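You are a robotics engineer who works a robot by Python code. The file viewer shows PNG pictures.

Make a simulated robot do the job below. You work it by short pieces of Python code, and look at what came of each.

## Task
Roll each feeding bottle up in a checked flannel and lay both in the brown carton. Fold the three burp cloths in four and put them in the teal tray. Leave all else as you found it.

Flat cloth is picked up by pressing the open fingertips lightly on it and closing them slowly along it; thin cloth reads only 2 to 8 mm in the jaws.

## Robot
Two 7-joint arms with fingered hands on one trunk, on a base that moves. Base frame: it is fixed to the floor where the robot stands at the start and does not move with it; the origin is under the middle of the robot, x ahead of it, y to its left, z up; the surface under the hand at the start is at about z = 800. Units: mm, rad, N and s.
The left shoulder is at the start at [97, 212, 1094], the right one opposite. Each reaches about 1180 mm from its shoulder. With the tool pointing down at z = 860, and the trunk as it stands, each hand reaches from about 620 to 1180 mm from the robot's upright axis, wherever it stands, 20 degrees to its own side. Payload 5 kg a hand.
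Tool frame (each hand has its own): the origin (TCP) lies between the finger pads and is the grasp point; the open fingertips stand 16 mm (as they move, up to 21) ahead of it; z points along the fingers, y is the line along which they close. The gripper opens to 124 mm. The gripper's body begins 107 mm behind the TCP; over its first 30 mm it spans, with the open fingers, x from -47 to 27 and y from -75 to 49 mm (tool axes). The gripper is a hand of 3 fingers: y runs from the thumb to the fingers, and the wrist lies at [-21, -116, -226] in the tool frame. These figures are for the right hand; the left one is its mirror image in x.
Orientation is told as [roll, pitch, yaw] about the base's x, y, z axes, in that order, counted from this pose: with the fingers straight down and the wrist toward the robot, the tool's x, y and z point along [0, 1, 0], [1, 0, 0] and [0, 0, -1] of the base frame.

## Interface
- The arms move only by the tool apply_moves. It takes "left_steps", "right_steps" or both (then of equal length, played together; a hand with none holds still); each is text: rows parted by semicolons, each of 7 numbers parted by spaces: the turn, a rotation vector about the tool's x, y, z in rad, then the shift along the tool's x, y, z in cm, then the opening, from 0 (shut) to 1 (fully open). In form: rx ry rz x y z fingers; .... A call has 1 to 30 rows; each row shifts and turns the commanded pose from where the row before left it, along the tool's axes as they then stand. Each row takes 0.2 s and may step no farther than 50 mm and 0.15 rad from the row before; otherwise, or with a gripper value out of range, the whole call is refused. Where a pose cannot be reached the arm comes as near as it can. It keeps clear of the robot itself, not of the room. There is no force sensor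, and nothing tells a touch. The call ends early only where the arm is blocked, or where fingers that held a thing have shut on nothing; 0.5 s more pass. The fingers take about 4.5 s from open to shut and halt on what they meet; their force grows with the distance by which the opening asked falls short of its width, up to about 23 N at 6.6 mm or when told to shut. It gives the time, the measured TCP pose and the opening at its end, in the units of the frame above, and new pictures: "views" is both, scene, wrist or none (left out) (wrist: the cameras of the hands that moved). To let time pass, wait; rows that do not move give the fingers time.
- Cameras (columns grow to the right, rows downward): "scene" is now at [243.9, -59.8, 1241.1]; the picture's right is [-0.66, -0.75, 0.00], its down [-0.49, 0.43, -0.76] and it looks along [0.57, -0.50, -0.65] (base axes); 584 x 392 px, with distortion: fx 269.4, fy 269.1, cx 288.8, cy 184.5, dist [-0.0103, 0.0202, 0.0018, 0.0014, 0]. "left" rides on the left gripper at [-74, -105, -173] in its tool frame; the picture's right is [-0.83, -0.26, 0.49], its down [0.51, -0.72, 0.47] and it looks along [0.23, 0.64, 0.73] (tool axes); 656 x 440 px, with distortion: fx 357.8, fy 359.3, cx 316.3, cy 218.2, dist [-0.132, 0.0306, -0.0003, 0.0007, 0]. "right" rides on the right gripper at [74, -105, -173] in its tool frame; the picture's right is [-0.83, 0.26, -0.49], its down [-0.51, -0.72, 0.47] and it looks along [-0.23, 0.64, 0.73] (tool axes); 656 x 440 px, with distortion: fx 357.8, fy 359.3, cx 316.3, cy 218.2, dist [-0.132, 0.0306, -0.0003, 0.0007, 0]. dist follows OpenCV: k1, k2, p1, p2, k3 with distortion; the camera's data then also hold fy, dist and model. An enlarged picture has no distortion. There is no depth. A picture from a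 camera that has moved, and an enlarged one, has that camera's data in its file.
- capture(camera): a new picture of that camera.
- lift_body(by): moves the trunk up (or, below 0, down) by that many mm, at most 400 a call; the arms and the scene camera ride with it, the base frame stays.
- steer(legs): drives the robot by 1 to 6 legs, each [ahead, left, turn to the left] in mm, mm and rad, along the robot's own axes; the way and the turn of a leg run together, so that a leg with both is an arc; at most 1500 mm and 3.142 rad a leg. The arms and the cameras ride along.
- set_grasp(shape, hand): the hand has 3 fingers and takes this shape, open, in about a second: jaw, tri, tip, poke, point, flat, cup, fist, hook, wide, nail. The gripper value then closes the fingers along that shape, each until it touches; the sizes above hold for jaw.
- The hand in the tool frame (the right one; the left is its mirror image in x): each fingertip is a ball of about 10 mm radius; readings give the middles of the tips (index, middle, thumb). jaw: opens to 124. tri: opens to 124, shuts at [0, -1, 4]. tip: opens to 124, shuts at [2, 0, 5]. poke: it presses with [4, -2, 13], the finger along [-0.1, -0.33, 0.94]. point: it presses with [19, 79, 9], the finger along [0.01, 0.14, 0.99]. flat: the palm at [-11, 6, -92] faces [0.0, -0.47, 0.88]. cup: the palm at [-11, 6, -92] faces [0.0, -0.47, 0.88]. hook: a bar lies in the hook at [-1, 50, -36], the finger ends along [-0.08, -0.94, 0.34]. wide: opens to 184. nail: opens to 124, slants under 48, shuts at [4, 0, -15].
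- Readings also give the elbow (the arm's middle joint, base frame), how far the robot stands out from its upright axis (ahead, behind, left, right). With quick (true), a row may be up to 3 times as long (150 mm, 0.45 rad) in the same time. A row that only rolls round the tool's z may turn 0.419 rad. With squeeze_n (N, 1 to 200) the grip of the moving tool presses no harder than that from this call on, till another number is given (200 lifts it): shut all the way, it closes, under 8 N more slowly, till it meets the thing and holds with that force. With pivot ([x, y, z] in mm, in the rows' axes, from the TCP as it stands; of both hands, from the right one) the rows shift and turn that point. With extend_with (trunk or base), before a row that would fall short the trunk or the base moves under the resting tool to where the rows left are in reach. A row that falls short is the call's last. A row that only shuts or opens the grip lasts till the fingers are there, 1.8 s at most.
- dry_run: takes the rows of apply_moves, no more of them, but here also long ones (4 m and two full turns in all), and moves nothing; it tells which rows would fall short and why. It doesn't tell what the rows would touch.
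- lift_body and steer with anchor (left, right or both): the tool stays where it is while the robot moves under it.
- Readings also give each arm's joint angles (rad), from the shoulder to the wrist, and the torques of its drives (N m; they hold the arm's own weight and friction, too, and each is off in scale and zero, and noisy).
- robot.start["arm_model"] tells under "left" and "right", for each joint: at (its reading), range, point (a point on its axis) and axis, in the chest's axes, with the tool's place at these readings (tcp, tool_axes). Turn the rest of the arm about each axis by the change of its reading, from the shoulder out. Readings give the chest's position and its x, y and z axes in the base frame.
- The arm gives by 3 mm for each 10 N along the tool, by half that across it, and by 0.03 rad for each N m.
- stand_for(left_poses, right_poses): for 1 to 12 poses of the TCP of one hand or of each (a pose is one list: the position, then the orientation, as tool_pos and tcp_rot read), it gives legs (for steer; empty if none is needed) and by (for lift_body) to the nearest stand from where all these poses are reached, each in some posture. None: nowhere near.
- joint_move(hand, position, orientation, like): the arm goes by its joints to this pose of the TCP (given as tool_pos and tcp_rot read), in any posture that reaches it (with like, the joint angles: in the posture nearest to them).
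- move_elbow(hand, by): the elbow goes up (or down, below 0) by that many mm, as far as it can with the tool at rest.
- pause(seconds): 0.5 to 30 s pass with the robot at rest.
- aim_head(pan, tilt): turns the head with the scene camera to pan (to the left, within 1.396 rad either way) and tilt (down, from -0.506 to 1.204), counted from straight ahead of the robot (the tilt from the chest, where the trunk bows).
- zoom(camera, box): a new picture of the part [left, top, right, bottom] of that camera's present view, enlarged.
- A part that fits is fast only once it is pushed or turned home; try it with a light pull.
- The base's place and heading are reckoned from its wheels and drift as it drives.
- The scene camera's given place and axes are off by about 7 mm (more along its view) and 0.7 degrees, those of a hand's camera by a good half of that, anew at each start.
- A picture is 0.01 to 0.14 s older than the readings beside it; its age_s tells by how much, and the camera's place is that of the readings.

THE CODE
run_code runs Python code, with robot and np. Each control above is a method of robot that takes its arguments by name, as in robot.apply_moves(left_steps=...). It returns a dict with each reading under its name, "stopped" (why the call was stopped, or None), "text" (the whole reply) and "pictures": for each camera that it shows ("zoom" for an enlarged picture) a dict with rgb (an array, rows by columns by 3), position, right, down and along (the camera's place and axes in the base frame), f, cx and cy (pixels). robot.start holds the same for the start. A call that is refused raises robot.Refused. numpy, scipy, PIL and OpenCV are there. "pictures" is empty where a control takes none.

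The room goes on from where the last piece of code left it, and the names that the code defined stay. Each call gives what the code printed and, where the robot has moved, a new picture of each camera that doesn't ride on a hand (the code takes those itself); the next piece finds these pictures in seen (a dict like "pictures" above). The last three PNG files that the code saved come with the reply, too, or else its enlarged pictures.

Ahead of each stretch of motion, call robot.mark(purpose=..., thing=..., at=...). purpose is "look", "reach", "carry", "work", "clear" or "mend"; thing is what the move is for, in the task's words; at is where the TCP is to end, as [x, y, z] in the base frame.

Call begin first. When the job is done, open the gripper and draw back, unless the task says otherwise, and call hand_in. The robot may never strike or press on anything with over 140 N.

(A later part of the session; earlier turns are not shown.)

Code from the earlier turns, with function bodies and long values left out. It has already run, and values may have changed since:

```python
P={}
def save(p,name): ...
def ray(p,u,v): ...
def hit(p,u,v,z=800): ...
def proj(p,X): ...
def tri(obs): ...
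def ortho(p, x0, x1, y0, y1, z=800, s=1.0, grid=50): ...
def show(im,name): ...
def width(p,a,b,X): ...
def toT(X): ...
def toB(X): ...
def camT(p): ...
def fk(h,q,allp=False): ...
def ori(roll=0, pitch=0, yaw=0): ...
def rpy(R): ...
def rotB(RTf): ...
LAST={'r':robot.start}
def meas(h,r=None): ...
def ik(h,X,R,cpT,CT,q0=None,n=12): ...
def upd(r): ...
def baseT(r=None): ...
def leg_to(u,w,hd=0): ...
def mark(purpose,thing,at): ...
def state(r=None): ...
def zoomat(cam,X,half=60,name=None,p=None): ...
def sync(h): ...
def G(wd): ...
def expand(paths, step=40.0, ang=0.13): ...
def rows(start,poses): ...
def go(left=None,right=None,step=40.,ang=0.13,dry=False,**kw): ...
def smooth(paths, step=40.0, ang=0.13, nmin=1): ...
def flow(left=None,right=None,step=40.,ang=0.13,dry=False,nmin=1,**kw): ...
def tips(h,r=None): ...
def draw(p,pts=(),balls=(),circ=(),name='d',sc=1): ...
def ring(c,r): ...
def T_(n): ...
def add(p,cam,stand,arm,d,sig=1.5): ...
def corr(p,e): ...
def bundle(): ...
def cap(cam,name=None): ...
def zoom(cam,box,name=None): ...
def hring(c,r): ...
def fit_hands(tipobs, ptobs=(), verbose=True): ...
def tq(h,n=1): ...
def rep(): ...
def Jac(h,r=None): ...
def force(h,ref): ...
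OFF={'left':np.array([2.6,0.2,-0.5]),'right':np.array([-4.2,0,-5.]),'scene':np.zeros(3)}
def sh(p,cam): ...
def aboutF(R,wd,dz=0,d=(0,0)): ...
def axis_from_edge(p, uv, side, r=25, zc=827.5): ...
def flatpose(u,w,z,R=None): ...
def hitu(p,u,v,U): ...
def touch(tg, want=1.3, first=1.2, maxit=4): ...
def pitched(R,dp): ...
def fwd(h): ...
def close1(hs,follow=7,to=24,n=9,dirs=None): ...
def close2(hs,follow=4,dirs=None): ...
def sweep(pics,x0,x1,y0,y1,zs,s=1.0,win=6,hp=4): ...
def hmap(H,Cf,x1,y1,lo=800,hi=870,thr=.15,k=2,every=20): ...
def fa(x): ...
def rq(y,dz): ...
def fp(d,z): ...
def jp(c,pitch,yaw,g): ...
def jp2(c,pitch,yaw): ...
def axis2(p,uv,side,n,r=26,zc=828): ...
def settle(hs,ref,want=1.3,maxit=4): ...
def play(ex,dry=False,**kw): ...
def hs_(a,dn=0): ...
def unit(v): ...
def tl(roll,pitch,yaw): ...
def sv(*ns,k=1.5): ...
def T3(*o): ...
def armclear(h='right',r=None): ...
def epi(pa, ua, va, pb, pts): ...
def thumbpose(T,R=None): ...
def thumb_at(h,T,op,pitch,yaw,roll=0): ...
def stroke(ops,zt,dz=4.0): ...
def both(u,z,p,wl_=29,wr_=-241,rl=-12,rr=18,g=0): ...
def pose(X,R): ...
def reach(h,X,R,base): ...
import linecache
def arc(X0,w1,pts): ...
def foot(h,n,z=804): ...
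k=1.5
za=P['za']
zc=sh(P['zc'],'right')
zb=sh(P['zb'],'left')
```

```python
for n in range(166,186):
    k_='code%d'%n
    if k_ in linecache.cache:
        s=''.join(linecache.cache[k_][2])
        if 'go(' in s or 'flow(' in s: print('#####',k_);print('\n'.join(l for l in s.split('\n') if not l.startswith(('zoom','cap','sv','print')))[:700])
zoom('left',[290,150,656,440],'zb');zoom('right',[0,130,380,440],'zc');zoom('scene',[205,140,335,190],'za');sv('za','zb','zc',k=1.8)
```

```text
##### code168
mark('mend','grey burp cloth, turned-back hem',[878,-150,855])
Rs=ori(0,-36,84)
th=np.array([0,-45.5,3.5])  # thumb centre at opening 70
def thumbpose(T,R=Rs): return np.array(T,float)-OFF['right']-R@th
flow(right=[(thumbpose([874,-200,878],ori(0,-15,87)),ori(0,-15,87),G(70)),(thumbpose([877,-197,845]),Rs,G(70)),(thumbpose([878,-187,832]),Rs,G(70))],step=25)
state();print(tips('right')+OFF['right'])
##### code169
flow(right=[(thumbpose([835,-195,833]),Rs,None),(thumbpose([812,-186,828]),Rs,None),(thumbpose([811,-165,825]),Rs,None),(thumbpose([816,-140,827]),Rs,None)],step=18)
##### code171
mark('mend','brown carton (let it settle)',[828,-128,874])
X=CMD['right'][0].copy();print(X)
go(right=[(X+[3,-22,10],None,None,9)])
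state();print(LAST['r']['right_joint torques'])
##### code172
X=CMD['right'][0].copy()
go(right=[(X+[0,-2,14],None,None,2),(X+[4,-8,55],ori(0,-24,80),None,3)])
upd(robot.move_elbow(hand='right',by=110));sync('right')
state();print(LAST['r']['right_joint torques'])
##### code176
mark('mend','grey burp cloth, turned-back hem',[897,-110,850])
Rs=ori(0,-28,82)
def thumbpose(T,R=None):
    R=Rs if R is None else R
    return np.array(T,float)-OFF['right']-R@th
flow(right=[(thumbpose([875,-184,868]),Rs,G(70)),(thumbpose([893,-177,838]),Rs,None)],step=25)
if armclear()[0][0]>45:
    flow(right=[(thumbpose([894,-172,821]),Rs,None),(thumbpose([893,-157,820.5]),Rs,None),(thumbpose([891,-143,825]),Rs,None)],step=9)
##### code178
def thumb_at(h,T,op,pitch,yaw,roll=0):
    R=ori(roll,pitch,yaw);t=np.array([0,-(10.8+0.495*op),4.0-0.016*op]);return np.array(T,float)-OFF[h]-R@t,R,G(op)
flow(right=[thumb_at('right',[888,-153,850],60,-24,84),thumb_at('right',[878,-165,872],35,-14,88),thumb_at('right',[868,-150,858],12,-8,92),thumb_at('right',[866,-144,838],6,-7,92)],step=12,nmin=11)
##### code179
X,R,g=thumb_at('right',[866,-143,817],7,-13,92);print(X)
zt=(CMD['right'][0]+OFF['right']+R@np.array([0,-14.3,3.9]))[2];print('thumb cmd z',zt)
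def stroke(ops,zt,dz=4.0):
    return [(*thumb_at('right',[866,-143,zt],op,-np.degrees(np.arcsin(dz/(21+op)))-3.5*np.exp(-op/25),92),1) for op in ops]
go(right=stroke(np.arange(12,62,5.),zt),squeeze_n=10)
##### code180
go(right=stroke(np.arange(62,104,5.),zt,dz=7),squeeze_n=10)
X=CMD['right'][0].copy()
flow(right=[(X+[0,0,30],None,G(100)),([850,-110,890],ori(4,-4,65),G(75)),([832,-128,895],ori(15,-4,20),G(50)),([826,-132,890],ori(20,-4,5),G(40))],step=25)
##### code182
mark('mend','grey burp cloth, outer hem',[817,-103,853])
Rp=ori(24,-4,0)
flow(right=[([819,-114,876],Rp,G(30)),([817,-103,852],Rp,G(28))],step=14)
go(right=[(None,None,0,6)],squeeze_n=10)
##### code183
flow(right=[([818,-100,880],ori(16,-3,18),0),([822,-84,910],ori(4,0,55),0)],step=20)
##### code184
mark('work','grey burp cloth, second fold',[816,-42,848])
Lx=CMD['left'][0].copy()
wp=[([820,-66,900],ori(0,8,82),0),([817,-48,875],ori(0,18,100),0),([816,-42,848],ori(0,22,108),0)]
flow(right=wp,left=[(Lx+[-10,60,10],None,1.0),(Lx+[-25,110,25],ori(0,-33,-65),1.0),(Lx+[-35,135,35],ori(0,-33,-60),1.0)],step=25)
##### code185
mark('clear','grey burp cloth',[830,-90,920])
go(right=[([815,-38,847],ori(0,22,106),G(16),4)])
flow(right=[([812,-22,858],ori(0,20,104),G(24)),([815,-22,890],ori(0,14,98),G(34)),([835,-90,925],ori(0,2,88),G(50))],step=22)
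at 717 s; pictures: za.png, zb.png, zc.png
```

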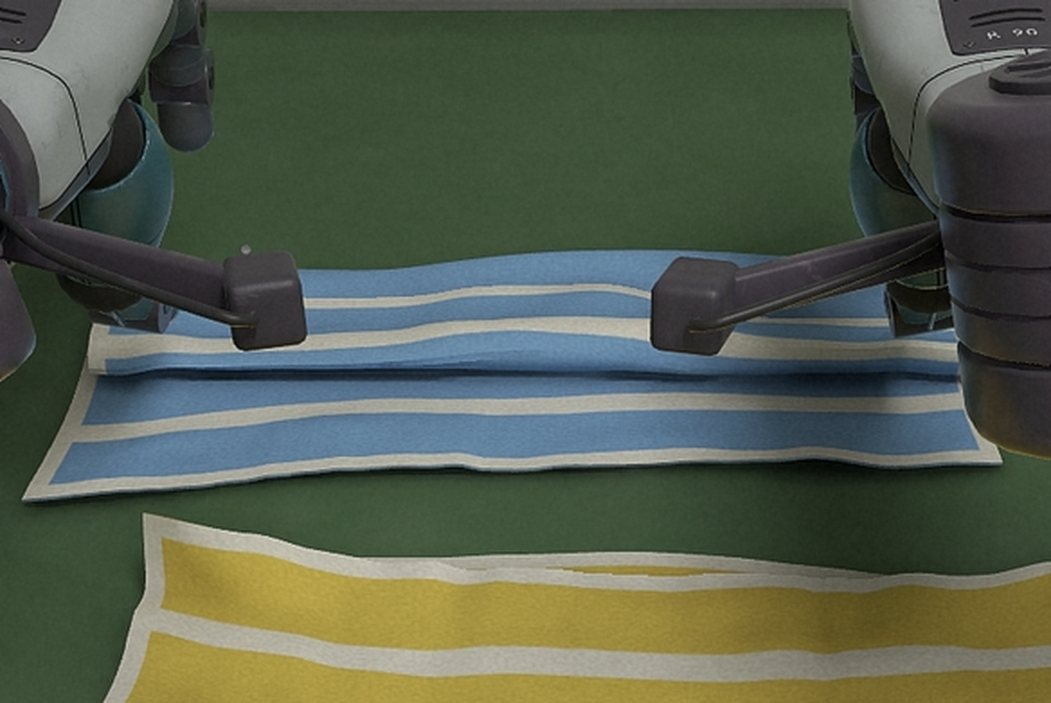

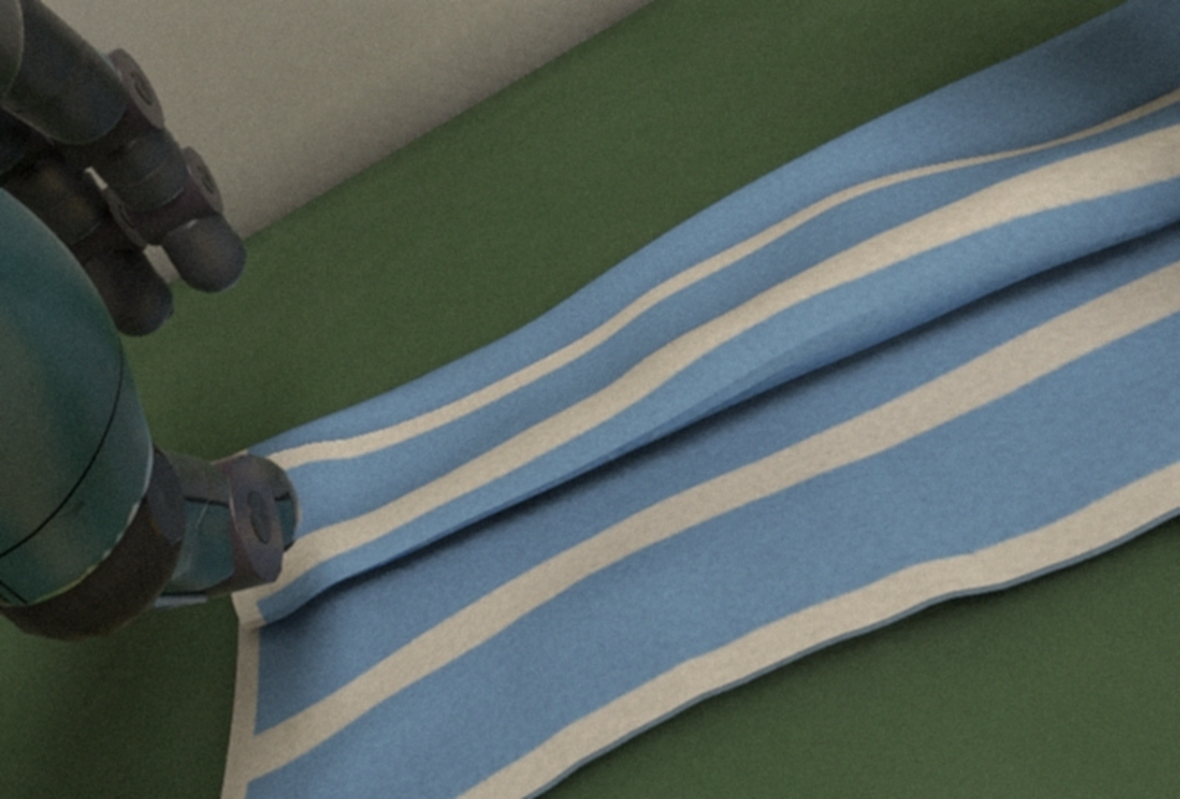

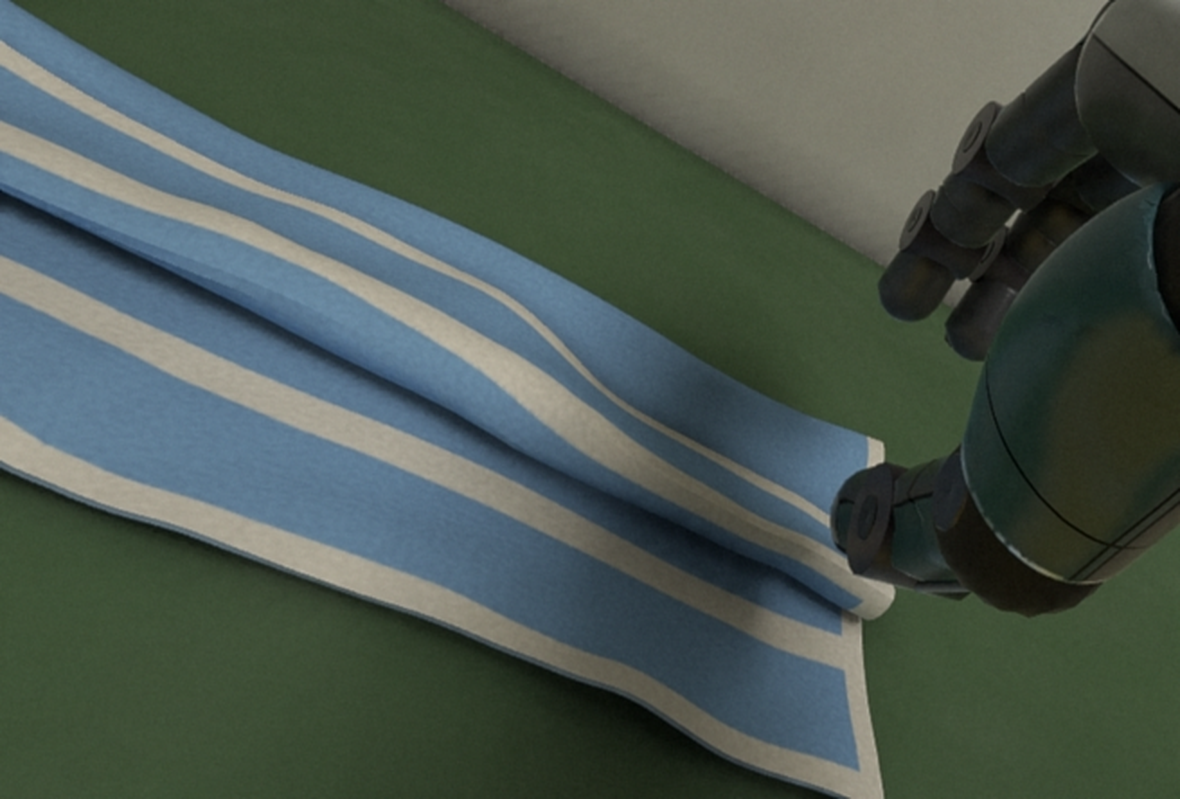

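```python
k=1.8;za=P['za'];zb=sh(P['zb'],'left');zc=sh(P['zc'],'right')
def curve3(pa,A,pb,B):
    B=np.array(B,float);t=np.linspace(0,len(B)-1,400);Bi=np.stack([np.interp(t,np.arange(len(B)),B[:,i]) for i in (0,1)],1)
    out=[]
    for a in A:
        res=[tri([(pa,a[0]/k,a[1]/k),(pb,b[0]/k,b[1]/k)]) for b in Bi]
        e=[np.linalg.norm(np.cross(x[0]-ray(pa,a[0]/k,a[1]/k)[0],ray(pa,a[0]/k,a[1]/k)[1])) for x in res]
        i=int(np.argmin(e));out.append((res[i][0].round(),round(e[i],1)))
    return out
hemB=[(275,455),(345,440),(420,412),(500,378),(580,340),(660,285),(760,233),(850,187),(950,160),(1050,140),(1120,118),(1178,88)]
hemC=[(0,42),(100,105),(200,155),(280,190),(340,212),(420,252),(490,282),(540,322),(600,385),(680,435),(760,478),(828,515)]
hemA=[(310,298),(400,297),(480,288),(580,285),(645,295),(760,317),(880,317)]
print('hem A-B',curve3(za,hemA[:5],zb,hemB));print('hem A-C',curve3(za,hemA,zc,hemC))
strB=[(290,558),(350,535),(450,488),(560,425),(660,365),(760,308),(880,255),(1000,200),(1100,172),(1178,152)]
strC=[(0,135),(100,178),(220,220),(330,270),(440,328),(520,380),(600,442),(700,498),(780,540),(830,565)]
strA=[(120,344),(200,346),(320,342),(420,335),(520,325),(620,329),(760,346),(880,350)]
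print('stripe A-B',curve3(za,strA[:6],zb,strB));print('stripe A-C',curve3(za,strA[2:],zc,strC))
print('crest L',T3((za,97,373),(zb,250,625)),'stripe L end',T3((za,90,345),(zb,232,597)))
print('tube R',hit(zc,884/k,443/k,822).round(),'crest R',hit(zc,885/k,605/k,815).round(),'hem L',hit(za,92/k,324/k,822).round(),hit(zb,243/k,451/k,822).round())
print('near edge',[hit(za,u/k,v/k,806).round() for u,v in[(24,500),(250,482),(500,470),(800,460),(1000,463)]])
print('tube top',[hit(za,u/k,v/k,824).round() for u,v in[(320,270),(450,260),(600,251),(800,256)]])
print(tips('left')+OFF['left'],tips('right')+OFF['right'])
```

```text
hem A-B [(array([728., 345., 976.]), np.float64(0.0)), (array([833., 338., 912.]), np.float64(0.0)), (array([ 501.,  283., 1116.]), np.float64(0.0)), (array([ 456.,  270., 1144.]), np.float64(0.0)), (array([1069.,  270.,  768.]), np.float64(0.0))]
hem A-C [(array([956., 388., 836.]), np.float64(0.0)), (array([1037.,  367.,  787.]), np.float64(0.0)), (array([ 647.,  297., 1027.]), np.float64(0.0)), (array([ 617.,  277., 1046.]), np.float64(0.0)), (array([ 658.,  266., 1019.]), np.float64(0.0)), (array([708., 241., 983.]), np.float64(0.0)), (array([ 679.,  218., 1001.]), np.float64(0.0))]
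stripe A-B [(array([998., 469., 787.]), np.float64(3.2)), (array([926., 422., 836.]), np.float64(0.0)), (array([923., 380., 839.]), np.float64(0.1)), (array([933., 347., 835.]), np.float64(0.0)), (array([877., 308., 875.]), np.float64(0.0)), (array([945., 278., 829.]), np.float64(1.2))]
stripe A-C [(array([1135.,  419.,  703.]), np.float64(0.6)), (array([992., 354., 798.]), np.float64(0.0)), (array([892., 309., 865.]), np.float64(0.1)), (array([925., 277., 843.]), np.float64(0.0)), (array([913., 230., 843.]), np.float64(0.0)), (array([914., 189., 841.]), np.float64(0.0))]
crest L (array([950.3 , 465.55, 807.62]), [1.2, 1.2]) stripe L end (array([955.04, 467.46, 815.13]), [2.4, 2.4])
tube R [1012.  150.  822.] crest R [944. 150. 815.] hem L [962. 468. 822.] [1002.  461.  822.]
near edge [array([878., 476., 806.]), array([888., 402., 806.]), array([894., 318., 806.]), array([899., 216., 806.]), array([896., 148., 806.])]
tube top [array([996., 390., 824.]), array([1003.,  342.,  824.]), array([1009.,  286.,  824.]), array([1005.,  211.,  824.])]
[[987.89 427.92 884.54]
 [987.69 451.52 884.28]
 [934.45 437.39 847.84]] [[982.52 186.5  885.66]
 [982.96 162.29 885.25]
 [930.7  177.87 848.79]]
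at 717 s; pictures: none, as the robot has not moved
```

```python
mark('mend','blue burp cloth, turned-back hem',[997,190,862])
flow(left=[([972,432,874],ori(0,-20,0),G(28)),([990,424,858],ori(0,-4,0),G(12))],right=[([978,183,879],ori(0,-20,0),G(28)),([997,190,864],ori(0,-4,0),G(12))],step=20,ang=.14)
state()
zoom('left',[260,110,656,420],'zb');zoom('right',[0,110,400,420],'zc');zoom('scene',[205,135,335,195],'za');sv('za','zb','zc',k=1.8)
```

```text
left at [991.1 424.2 856. ] [-0.1 -3.5  0.1] err [ 1.1  0.2 -2. ] grip 15.4
right at [998.3 191.  863.4] [-0.3 -3.6  0.2] err [ 1.3  1.  -0.6] grip 18.6
left [991.1 424.2 856. ] [-0.1 -3.5  0.1] grip 15.4 jaw q [ 2.    0.65 -1.3   1.45  0.89 -1.2   0.85] elbow [ 524.  728. 1025.]
right [998.3 191.  863.4] [-0.3 -3.6  0.2] grip 18.6 jaw q [ 2.38  0.46 -1.89  1.38  1.13 -0.97  1.12] elbow [ 559. -137. 1162.]
t 718.5 base (array([ 22.56, 262.26]), np.float64(-0.007402838989451654)) chest [ 108.  259. 1105.]
at 719 s; pictures: scene, za.png, zb.png, zc.png
```

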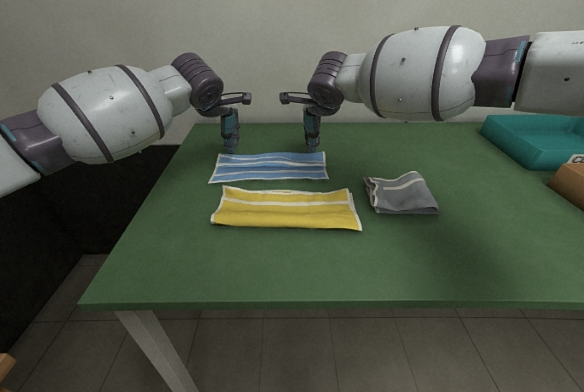

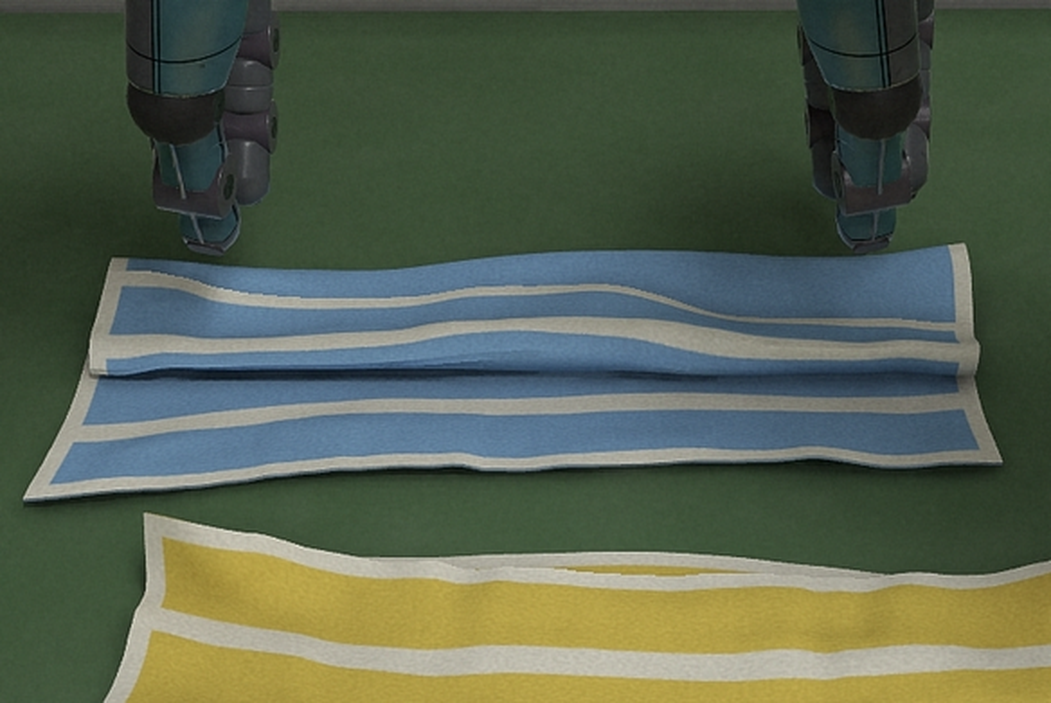

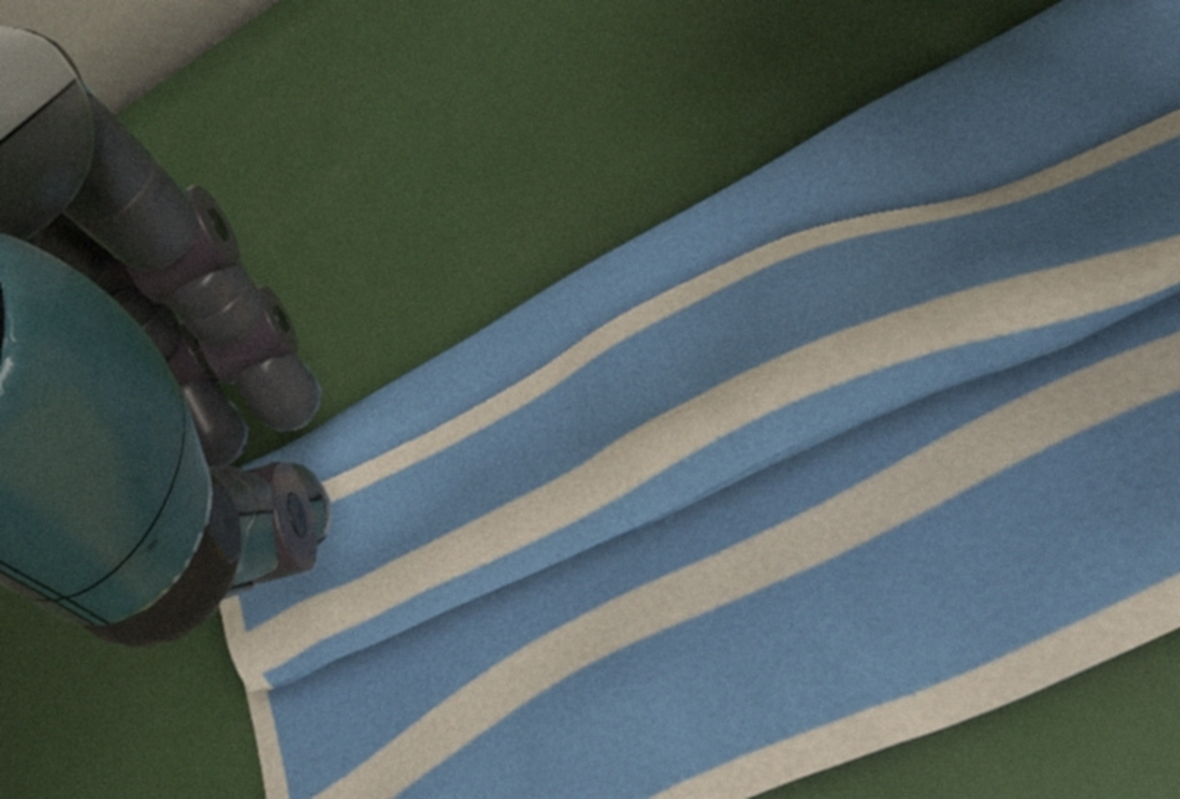

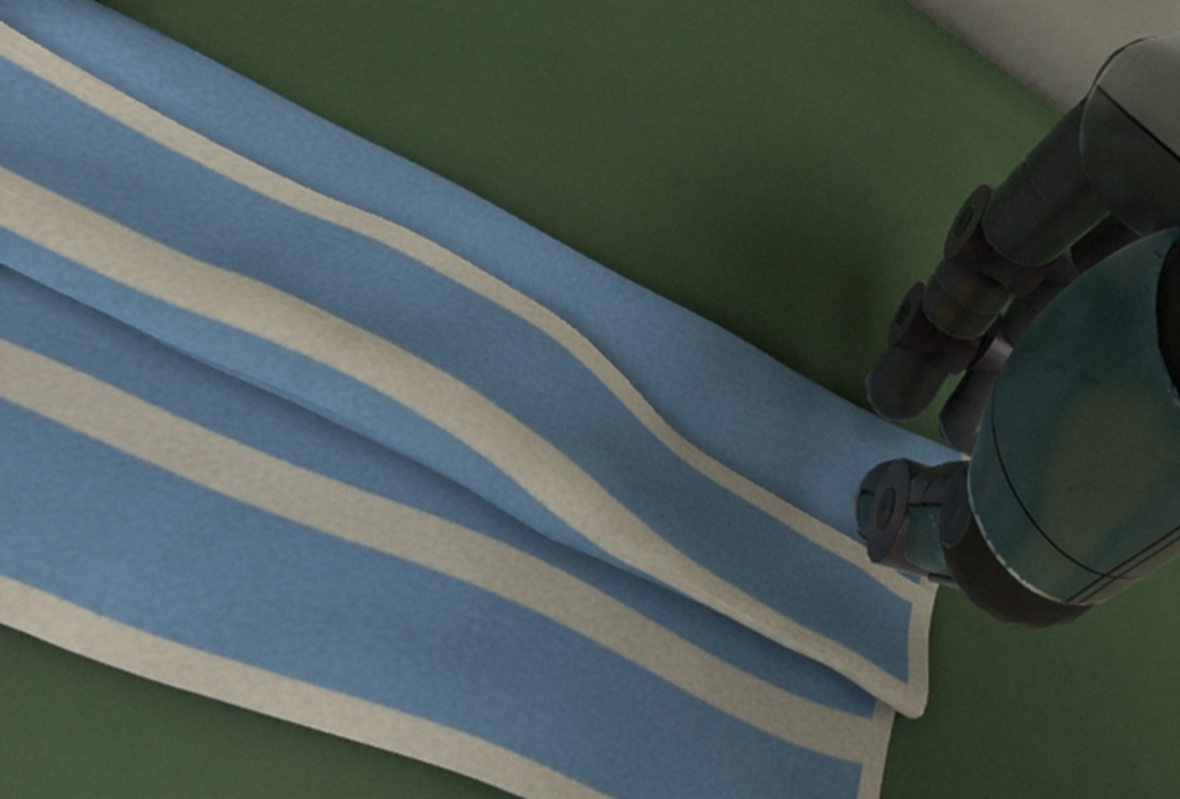

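```python
k=1.8;za=P['za'];zb=sh(P['zb'],'left');zc=sh(P['zc'],'right')
print('R hem corner',T3((za,972,323),(zc,936,588)))
print('R hem inner',T3((za,955,329),(zc,911,603)))
print('R stripe in',T3((za,958,340),(zc,907,684)))
print('R lower stripe',T3((za,962,392),(zc,872,718)),T3((za,966,409),(zc,862,765)))
print('L stripe',T3((za,112,335),(zb,246,632)),T3((za,106,360),(zb,266,674)))
def onw(p,pts,w):
    pts=np.array(pts,float);o=[]
    return o
hemC=[(0,20),(200,140),(380,213),(560,318),(680,437),(860,543),(936,588)]
hemB=[(325,480),(450,420),(560,355),(700,275),(830,222),(1000,183),(1178,110)]
hemA=[(130,269),(220,285),(310,298),(400,297),(480,288),(580,285),(645,295),(720,314),(800,318),(880,319)]
def sect(p,pts,q,qpts):
    # for each scene point: the point on its ray that projects on the curve in the hand picture
    B=np.array(qpts,float)/k;t=np.linspace(0,len(B)-1,600);Bi=np.stack([np.interp(t,np.arange(len(B)),B[:,i]) for i in (0,1)],1)
    for u,v in pts:
        zs=np.arange(798,850,.5);X=np.array([hit(p,u/k,v/k,z) for z in zs]);pr=proj(q,X)
        d=np.linalg.norm(pr[:,None]-Bi[None],axis=2).min(1);i=d.argmin()
        if d[i]<2: print('  ',X[i].round(),end='')
    print()
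sect(za,hemA,zb,hemB);sect(za,hemA,zc,hemC)
print('tube extreme R',[hit(zc,u/k,v/k,818).round() for u,v in[(100,3),(500,208),(860,412),(960,452)]])
print('tube extreme L',[hit(zb,u/k,v/k,815).round() for u,v in[(245,465),(400,378),(800,143)]])
print('crest R',[hit(zc,u/k,v/k,813).round() for u,v in[(0,268),(330,417),(600,560),(820,665),(915,717)]])
print('crest L',[hit(zb,u/k,v/k,810).round() for u,v in[(270,688),(450,610),(750,478)]])
print('tube top scene',[hit(za,u/k,v/k,822).round() for u,v in[(112,258),(210,265),(880,254),(965,243)]])
```

```text
R hem corner (array([981.84, 148.04, 808.49]), [0.2, 0.2])
R hem inner (array([972.91, 156.03, 811.2 ]), [0.8, 0.8])
R stripe in (array([946.83, 158.43, 823.35]), [0.3, 0.3])
R lower stripe (array([941.55, 156.44, 804.48]), [0.7, 0.7]) (array([929.75, 156.42, 805.19]), [0.7, 0.7])
L stripe (array([969.3 , 464.05, 813.1 ]), [0.2, 0.2]) (array([957.96, 463.66, 809.12]), [0.8, 0.8])
   [1003.  396.  808.]   [1004.  363.  808.]   [1003.  332.  812.]   [1001.  294.  814.]   [999. 269. 811.]   [992. 241. 807.]   [987. 212. 808.]
   [999. 396. 810.]   [1001.  362.  809.]   [1002.  332.  812.]   [999. 294. 816.]   [994. 269. 814.]   [987. 241. 810.]   [985. 212. 809.]   [983. 182. 810.]
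tube extreme R [array([1014.,  418.,  818.]), array([1019.,  315.,  818.]), array([1018.,  193.,  818.]), array([1024.,  155.,  818.])]
tube extreme L [array([1018.,  452.,  815.]), array([1019.,  394.,  815.]), array([1024.,  265.,  815.])]
crest R [array([948., 382., 813.]), array([949., 314., 813.]), array([946., 244., 813.]), array([945., 180., 813.]), array([943., 149., 813.])]
crest L [array([954., 462., 810.]), array([952., 406., 810.]), array([951., 327., 810.])]
tube top scene [array([1009.,  470.,  822.]), array([1004.,  433.,  822.]), array([1010.,  181.,  822.]), array([1018.,  147.,  822.])]
at 719 s; pictures: none, as the robot has not moved
```

```python
def anch(h,uf,w,zf,op,dz):
    s=10.8+0.495*op;zt=5.0 if h=='right' else 4.6
    p=np.degrees(np.arcsin((dz-(zt-3.7))/(2*s)));R=ori(0,p,0)
    F=np.array([uf-OFF[h][0],w,zf]);return F-R@np.array([0,s,zt]),R,G(op)
ref=LAST['r']
aL=lambda z,op=3,dz=3.0: anch('left',1013,420,z,op,dz)
aR=lambda z,op=6,dz=3.0: anch('right',1006,192,z,op,dz)
print(aL(811),aR(819))
go(left=[(*aL(832),4),(*aL(817),3),(*aL(812),2)],right=[(*aR(838),4),(*aR(824),3),(*aR(819),2)],squeeze_n=8)
for h in ('left','right'): print(LAST['r'][h+'_fingertips'],tips(h),force(h,ref))
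zoom('left',[260,190,556,420],'zb');zoom('right',[100,190,400,420],'zc');zoom('scene',[205,135,335,195],'za');sv('za','zb','zc',k=1.5)
```

```text
(array([998.55, 420.  , 816.63]), array([[ 0.  ,  1.  , -0.09],
       [ 1.  ,  0.  ,  0.  ],
       [ 0.  , -0.09, -1.  ]]), 0.024193548387096774) (array([996.76, 192.  , 824.84]), array([[ 0.  ,  1.  , -0.06],
       [ 1.  ,  0.  ,  0.  ],
       [ 0.  , -0.06, -1.  ]]), 0.04838709677419355)
left at [998.9 419.8 817.6] [-0.2  4.9  0.1] err [ 0.3 -0.2 -0. ] grip 1.7
right at [997.3 192.5 824.6] [-0.   3.7  0. ] err [ 0.5  0.5 -0.2] grip 5.8
[[-7.2, 12.0, 4.5], [14.8, 11.2, 3.8], [-0.1, -12.1, 4.8]] [[1010.48  412.58  812.13]
 [1009.7   434.59  812.8 ]
 [ 986.42  419.64  813.85]] (array([ 1.5, -1. ,  0.7]), np.float64(1.9))
[[8.4, 12.0, 4.8], [-15.0, 13.1, 4.2], [0.0, -13.8, 4.0]] [[1008.91  200.93  819.03]
 [1010.06  177.53  819.56]
 [ 983.22  192.51  821.5 ]] (array([-0.7, -0.1,  0.7]), np.float64(0.2))
at 721 s; pictures: scene, za.png, zb.png, zc.png
```

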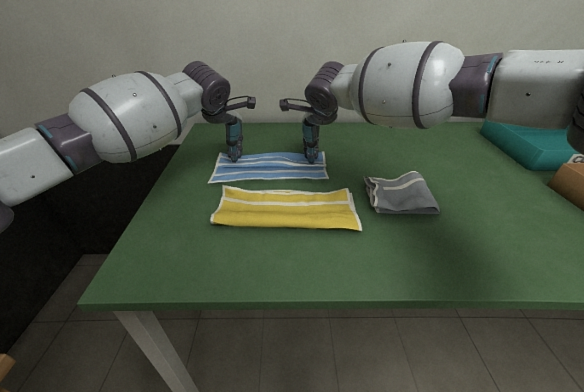

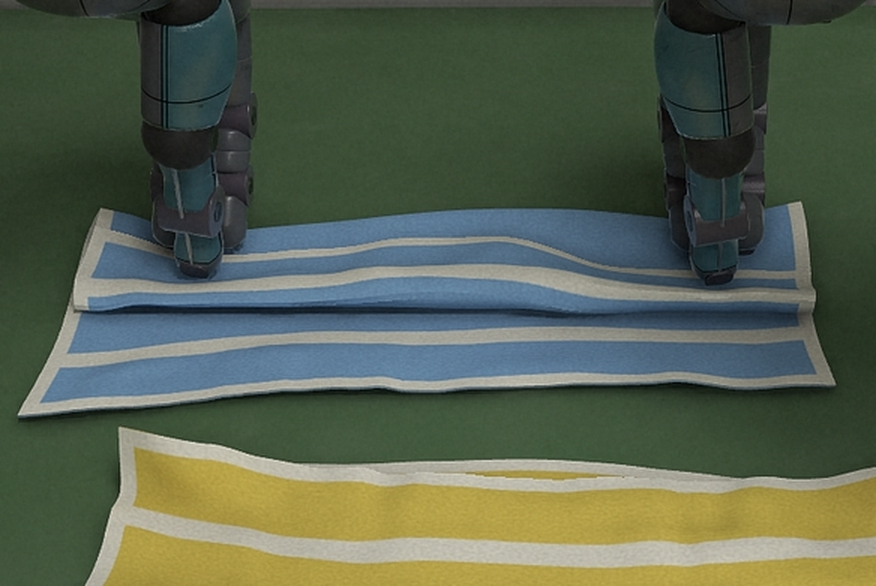

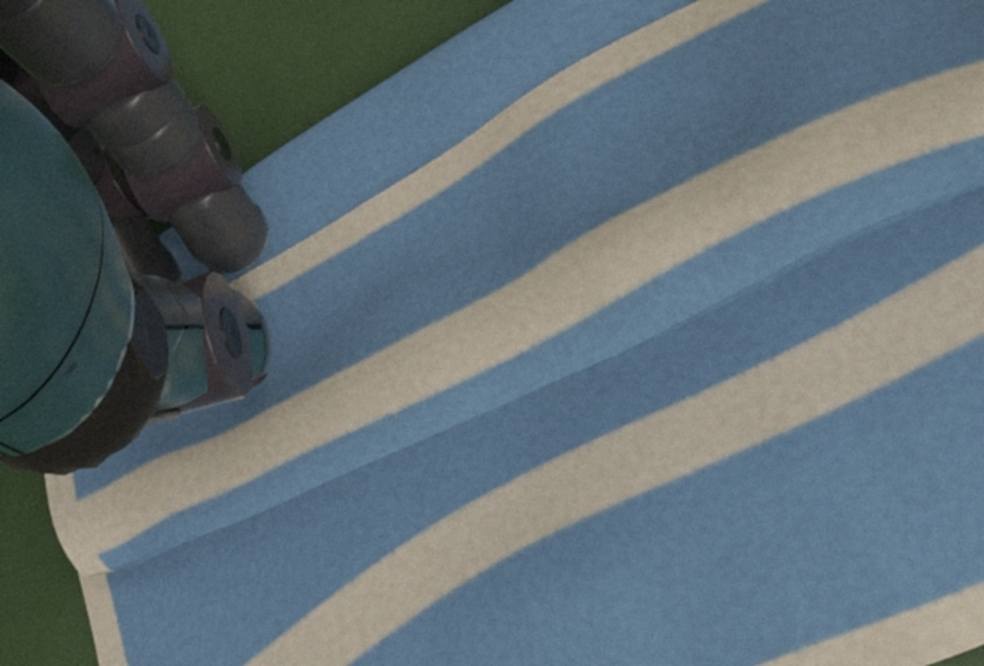

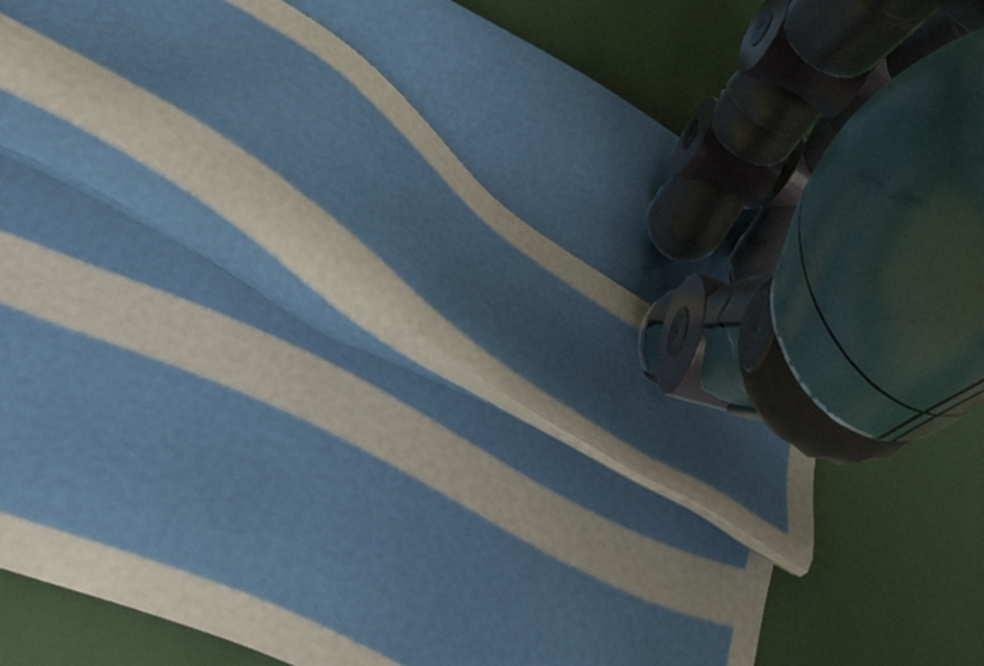

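```python
opsL=np.linspace(3,30,7)[1:];opsR=np.linspace(6,32,7)[1:]
go(left=[(*aL(810.6),1)]+[(*aL(810.6,o,2.6),1) for o in opsL],right=[(*aR(817.2),1)]+[(*aR(817.2,o,2.6),1) for o in opsR],squeeze_n=10)
for h in ('left','right'): print(LAST['r'][h+'_fingertips'],tips(h),force(h,ref))
zoom('left',[260,190,556,420],'zb');zoom('right',[100,190,400,420],'zc');zoom('scene',[205,135,335,195],'za');sv('za','zb','zc',k=1.5)
```

```text
left at [985.6 420.1 815.5] [0.  1.7 0.1] err [ 0.7  0.1 -0.5] grip 29.0
right at [984.  192.9 823.9] [ 0.1  1.5 -0. ] err [0.3 0.9 1.1] grip 29.6
[[-8.6, 25.5, 5.4], [14.9, 25.6, 4.9], [1.4, -24.9, 3.6]] [[1010.98  411.53  809.34]
 [1011.06  435.03  809.83]
 [ 960.64  421.45  812.65]] (array([ 0.3, -0.5,  2. ]), np.float64(2.3))
[[9.0, 25.7, 5.3], [-14.7, 24.2, 4.9], [1.4, -20.6, 3.3]] [[1009.53  201.92  817.93]
 [1008.03  178.22  818.32]
 [ 963.3   194.33  821.16]] (array([-0.1, -0. ,  3.4]), np.float64(3.4))
at 724 s; pictures: scene, za.png, zb.png, zc.png
```

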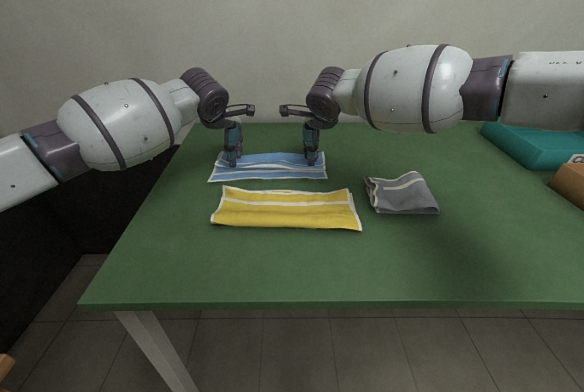

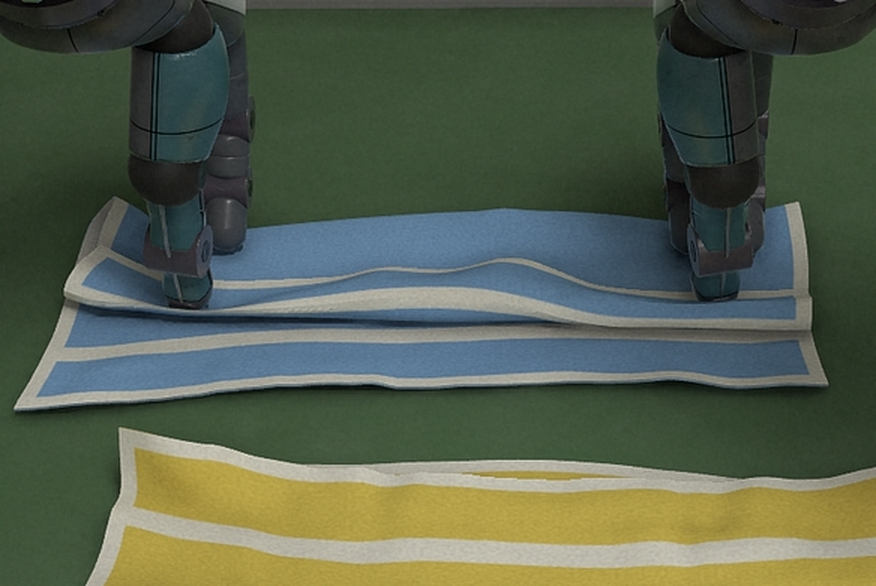

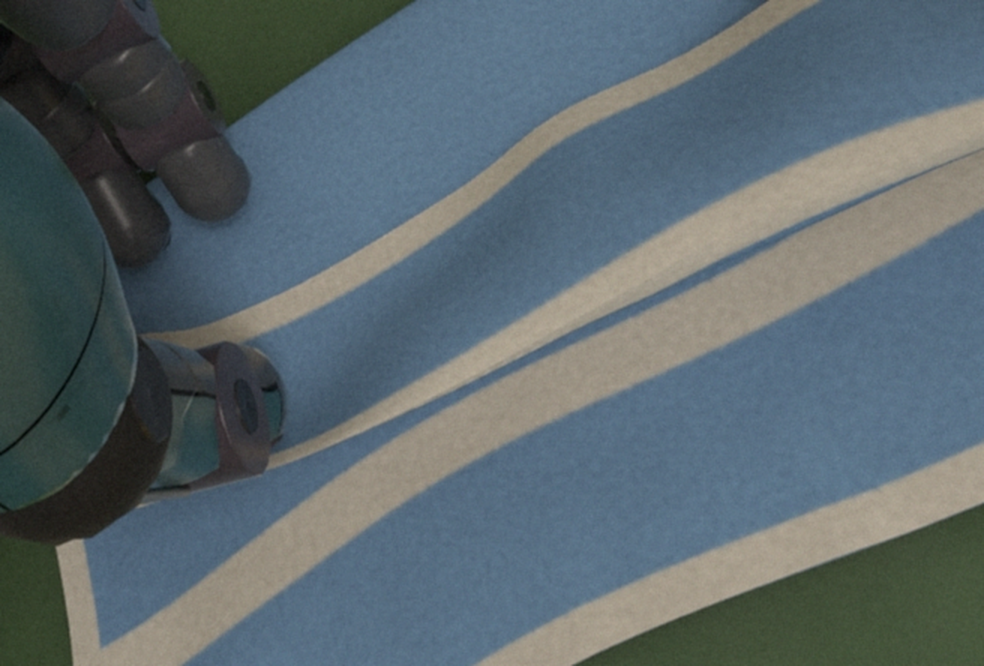

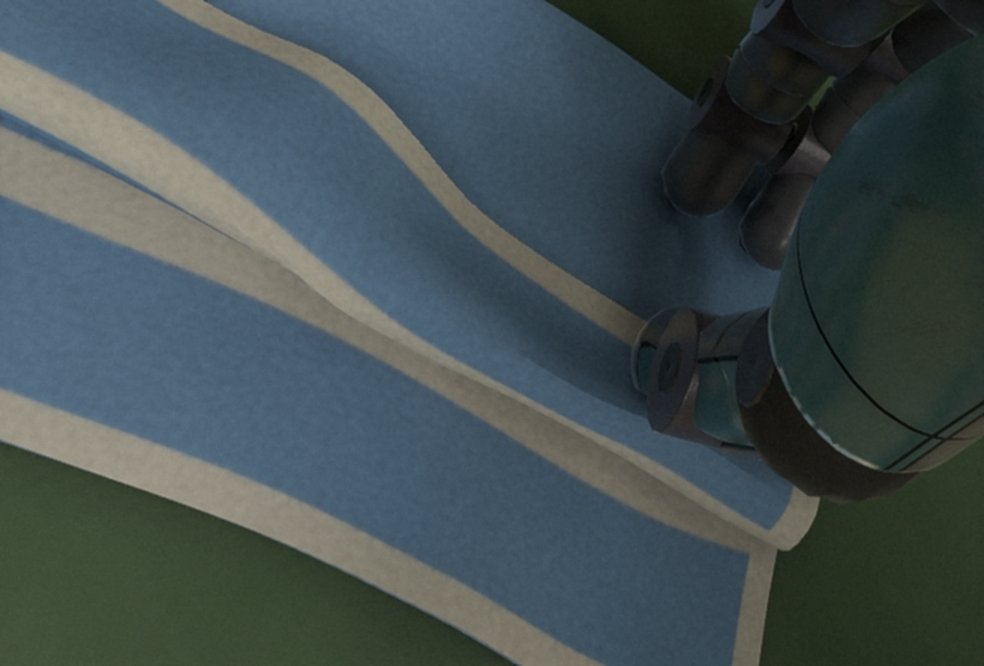

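```python
opsL=np.linspace(30,55,7)[1:];opsR=np.linspace(32,57,7)[1:]
go(left=[(*aL(810.6,o,3.2),1) for o in opsL],right=[(*aR(817.4,o,3.6),1) for o in opsR],squeeze_n=10)
for h in ('left','right'): print(LAST['r'][h+'_fingertips'],tips(h),force(h,ref))
zoom('left',[260,170,600,430],'zb');zoom('right',[60,170,400,430],'zc');zoom('scene',[205,135,335,195],'za');sv('za','zb','zc',k=1.5)
```

```text
left at [973.2 420.2 815.1] [-0.   1.9  0.1] err [ 0.6  0.2 -1.2] grip 56.8
right at [970.9 193.2 824.5] [0.1 1.9 0. ] err [-0.5  1.2  1. ] grip 59.4
[[-9.3, 39.9, 4.6], [15.1, 40.5, 4.8], [0.6, -37.2, 3.4]] [[1012.92  410.97  809.19]
 [1013.47  435.37  808.97]
 [ 935.89  420.75  812.93]] (array([-0. , -0.8,  2.5]), np.float64(2.7))
[[7.4, 40.3, 4.9], [-16.3, 38.2, 5.2], [0.1, -40.8, 3.2]] [[1010.97  200.59  818.28]
 [1008.87  176.89  818.03]
 [ 929.97  193.24  822.65]] (array([-0. ,  0.5,  2.8]), np.float64(3.0))
at 726 s; pictures: scene, za.png, zb.png, zc.png
```

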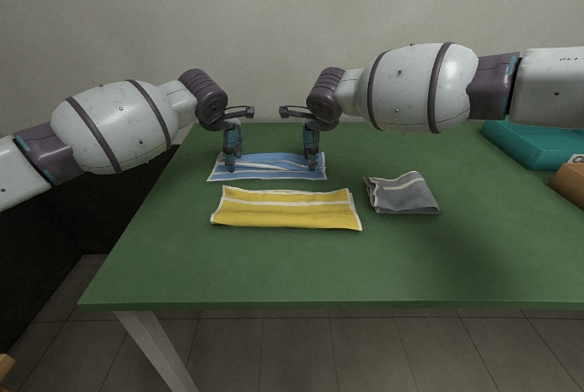

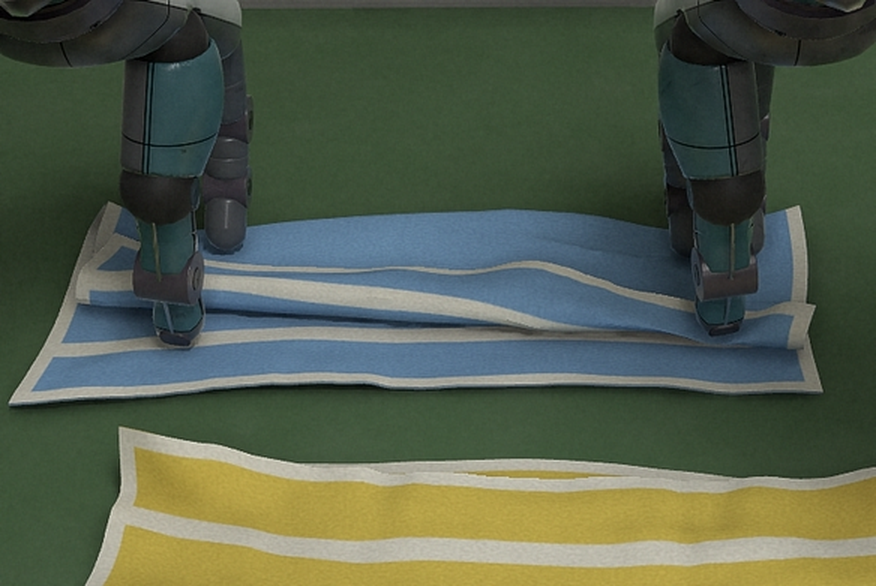

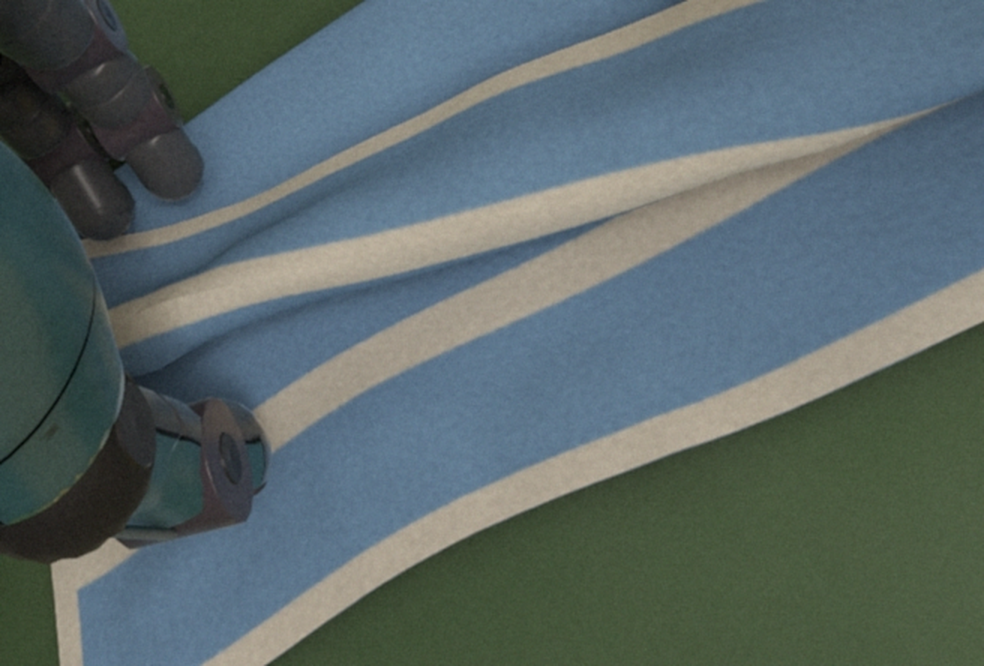

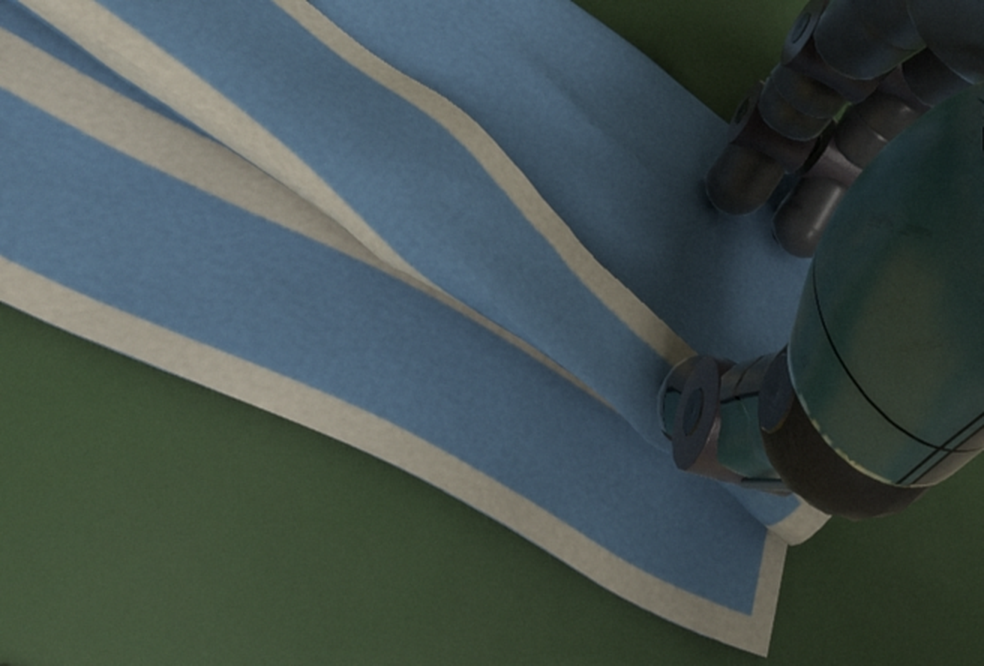

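```python
zoom('left',[260,100,656,400],'zb');zoom('right',[200,250,420,430],'zc');zoom('scene',[262,145,332,185],'za');sv('za','zb','zc',k=1.8)
zoom('right',[0,100,400,430],'zd');zoom('scene',[205,135,335,195],'ze');sv('zd','ze',k=1.8)
sv('za','zc','zd',k=1.8)
```

```text
at 726 s; pictures: za.png, zc.png, zd.png
```

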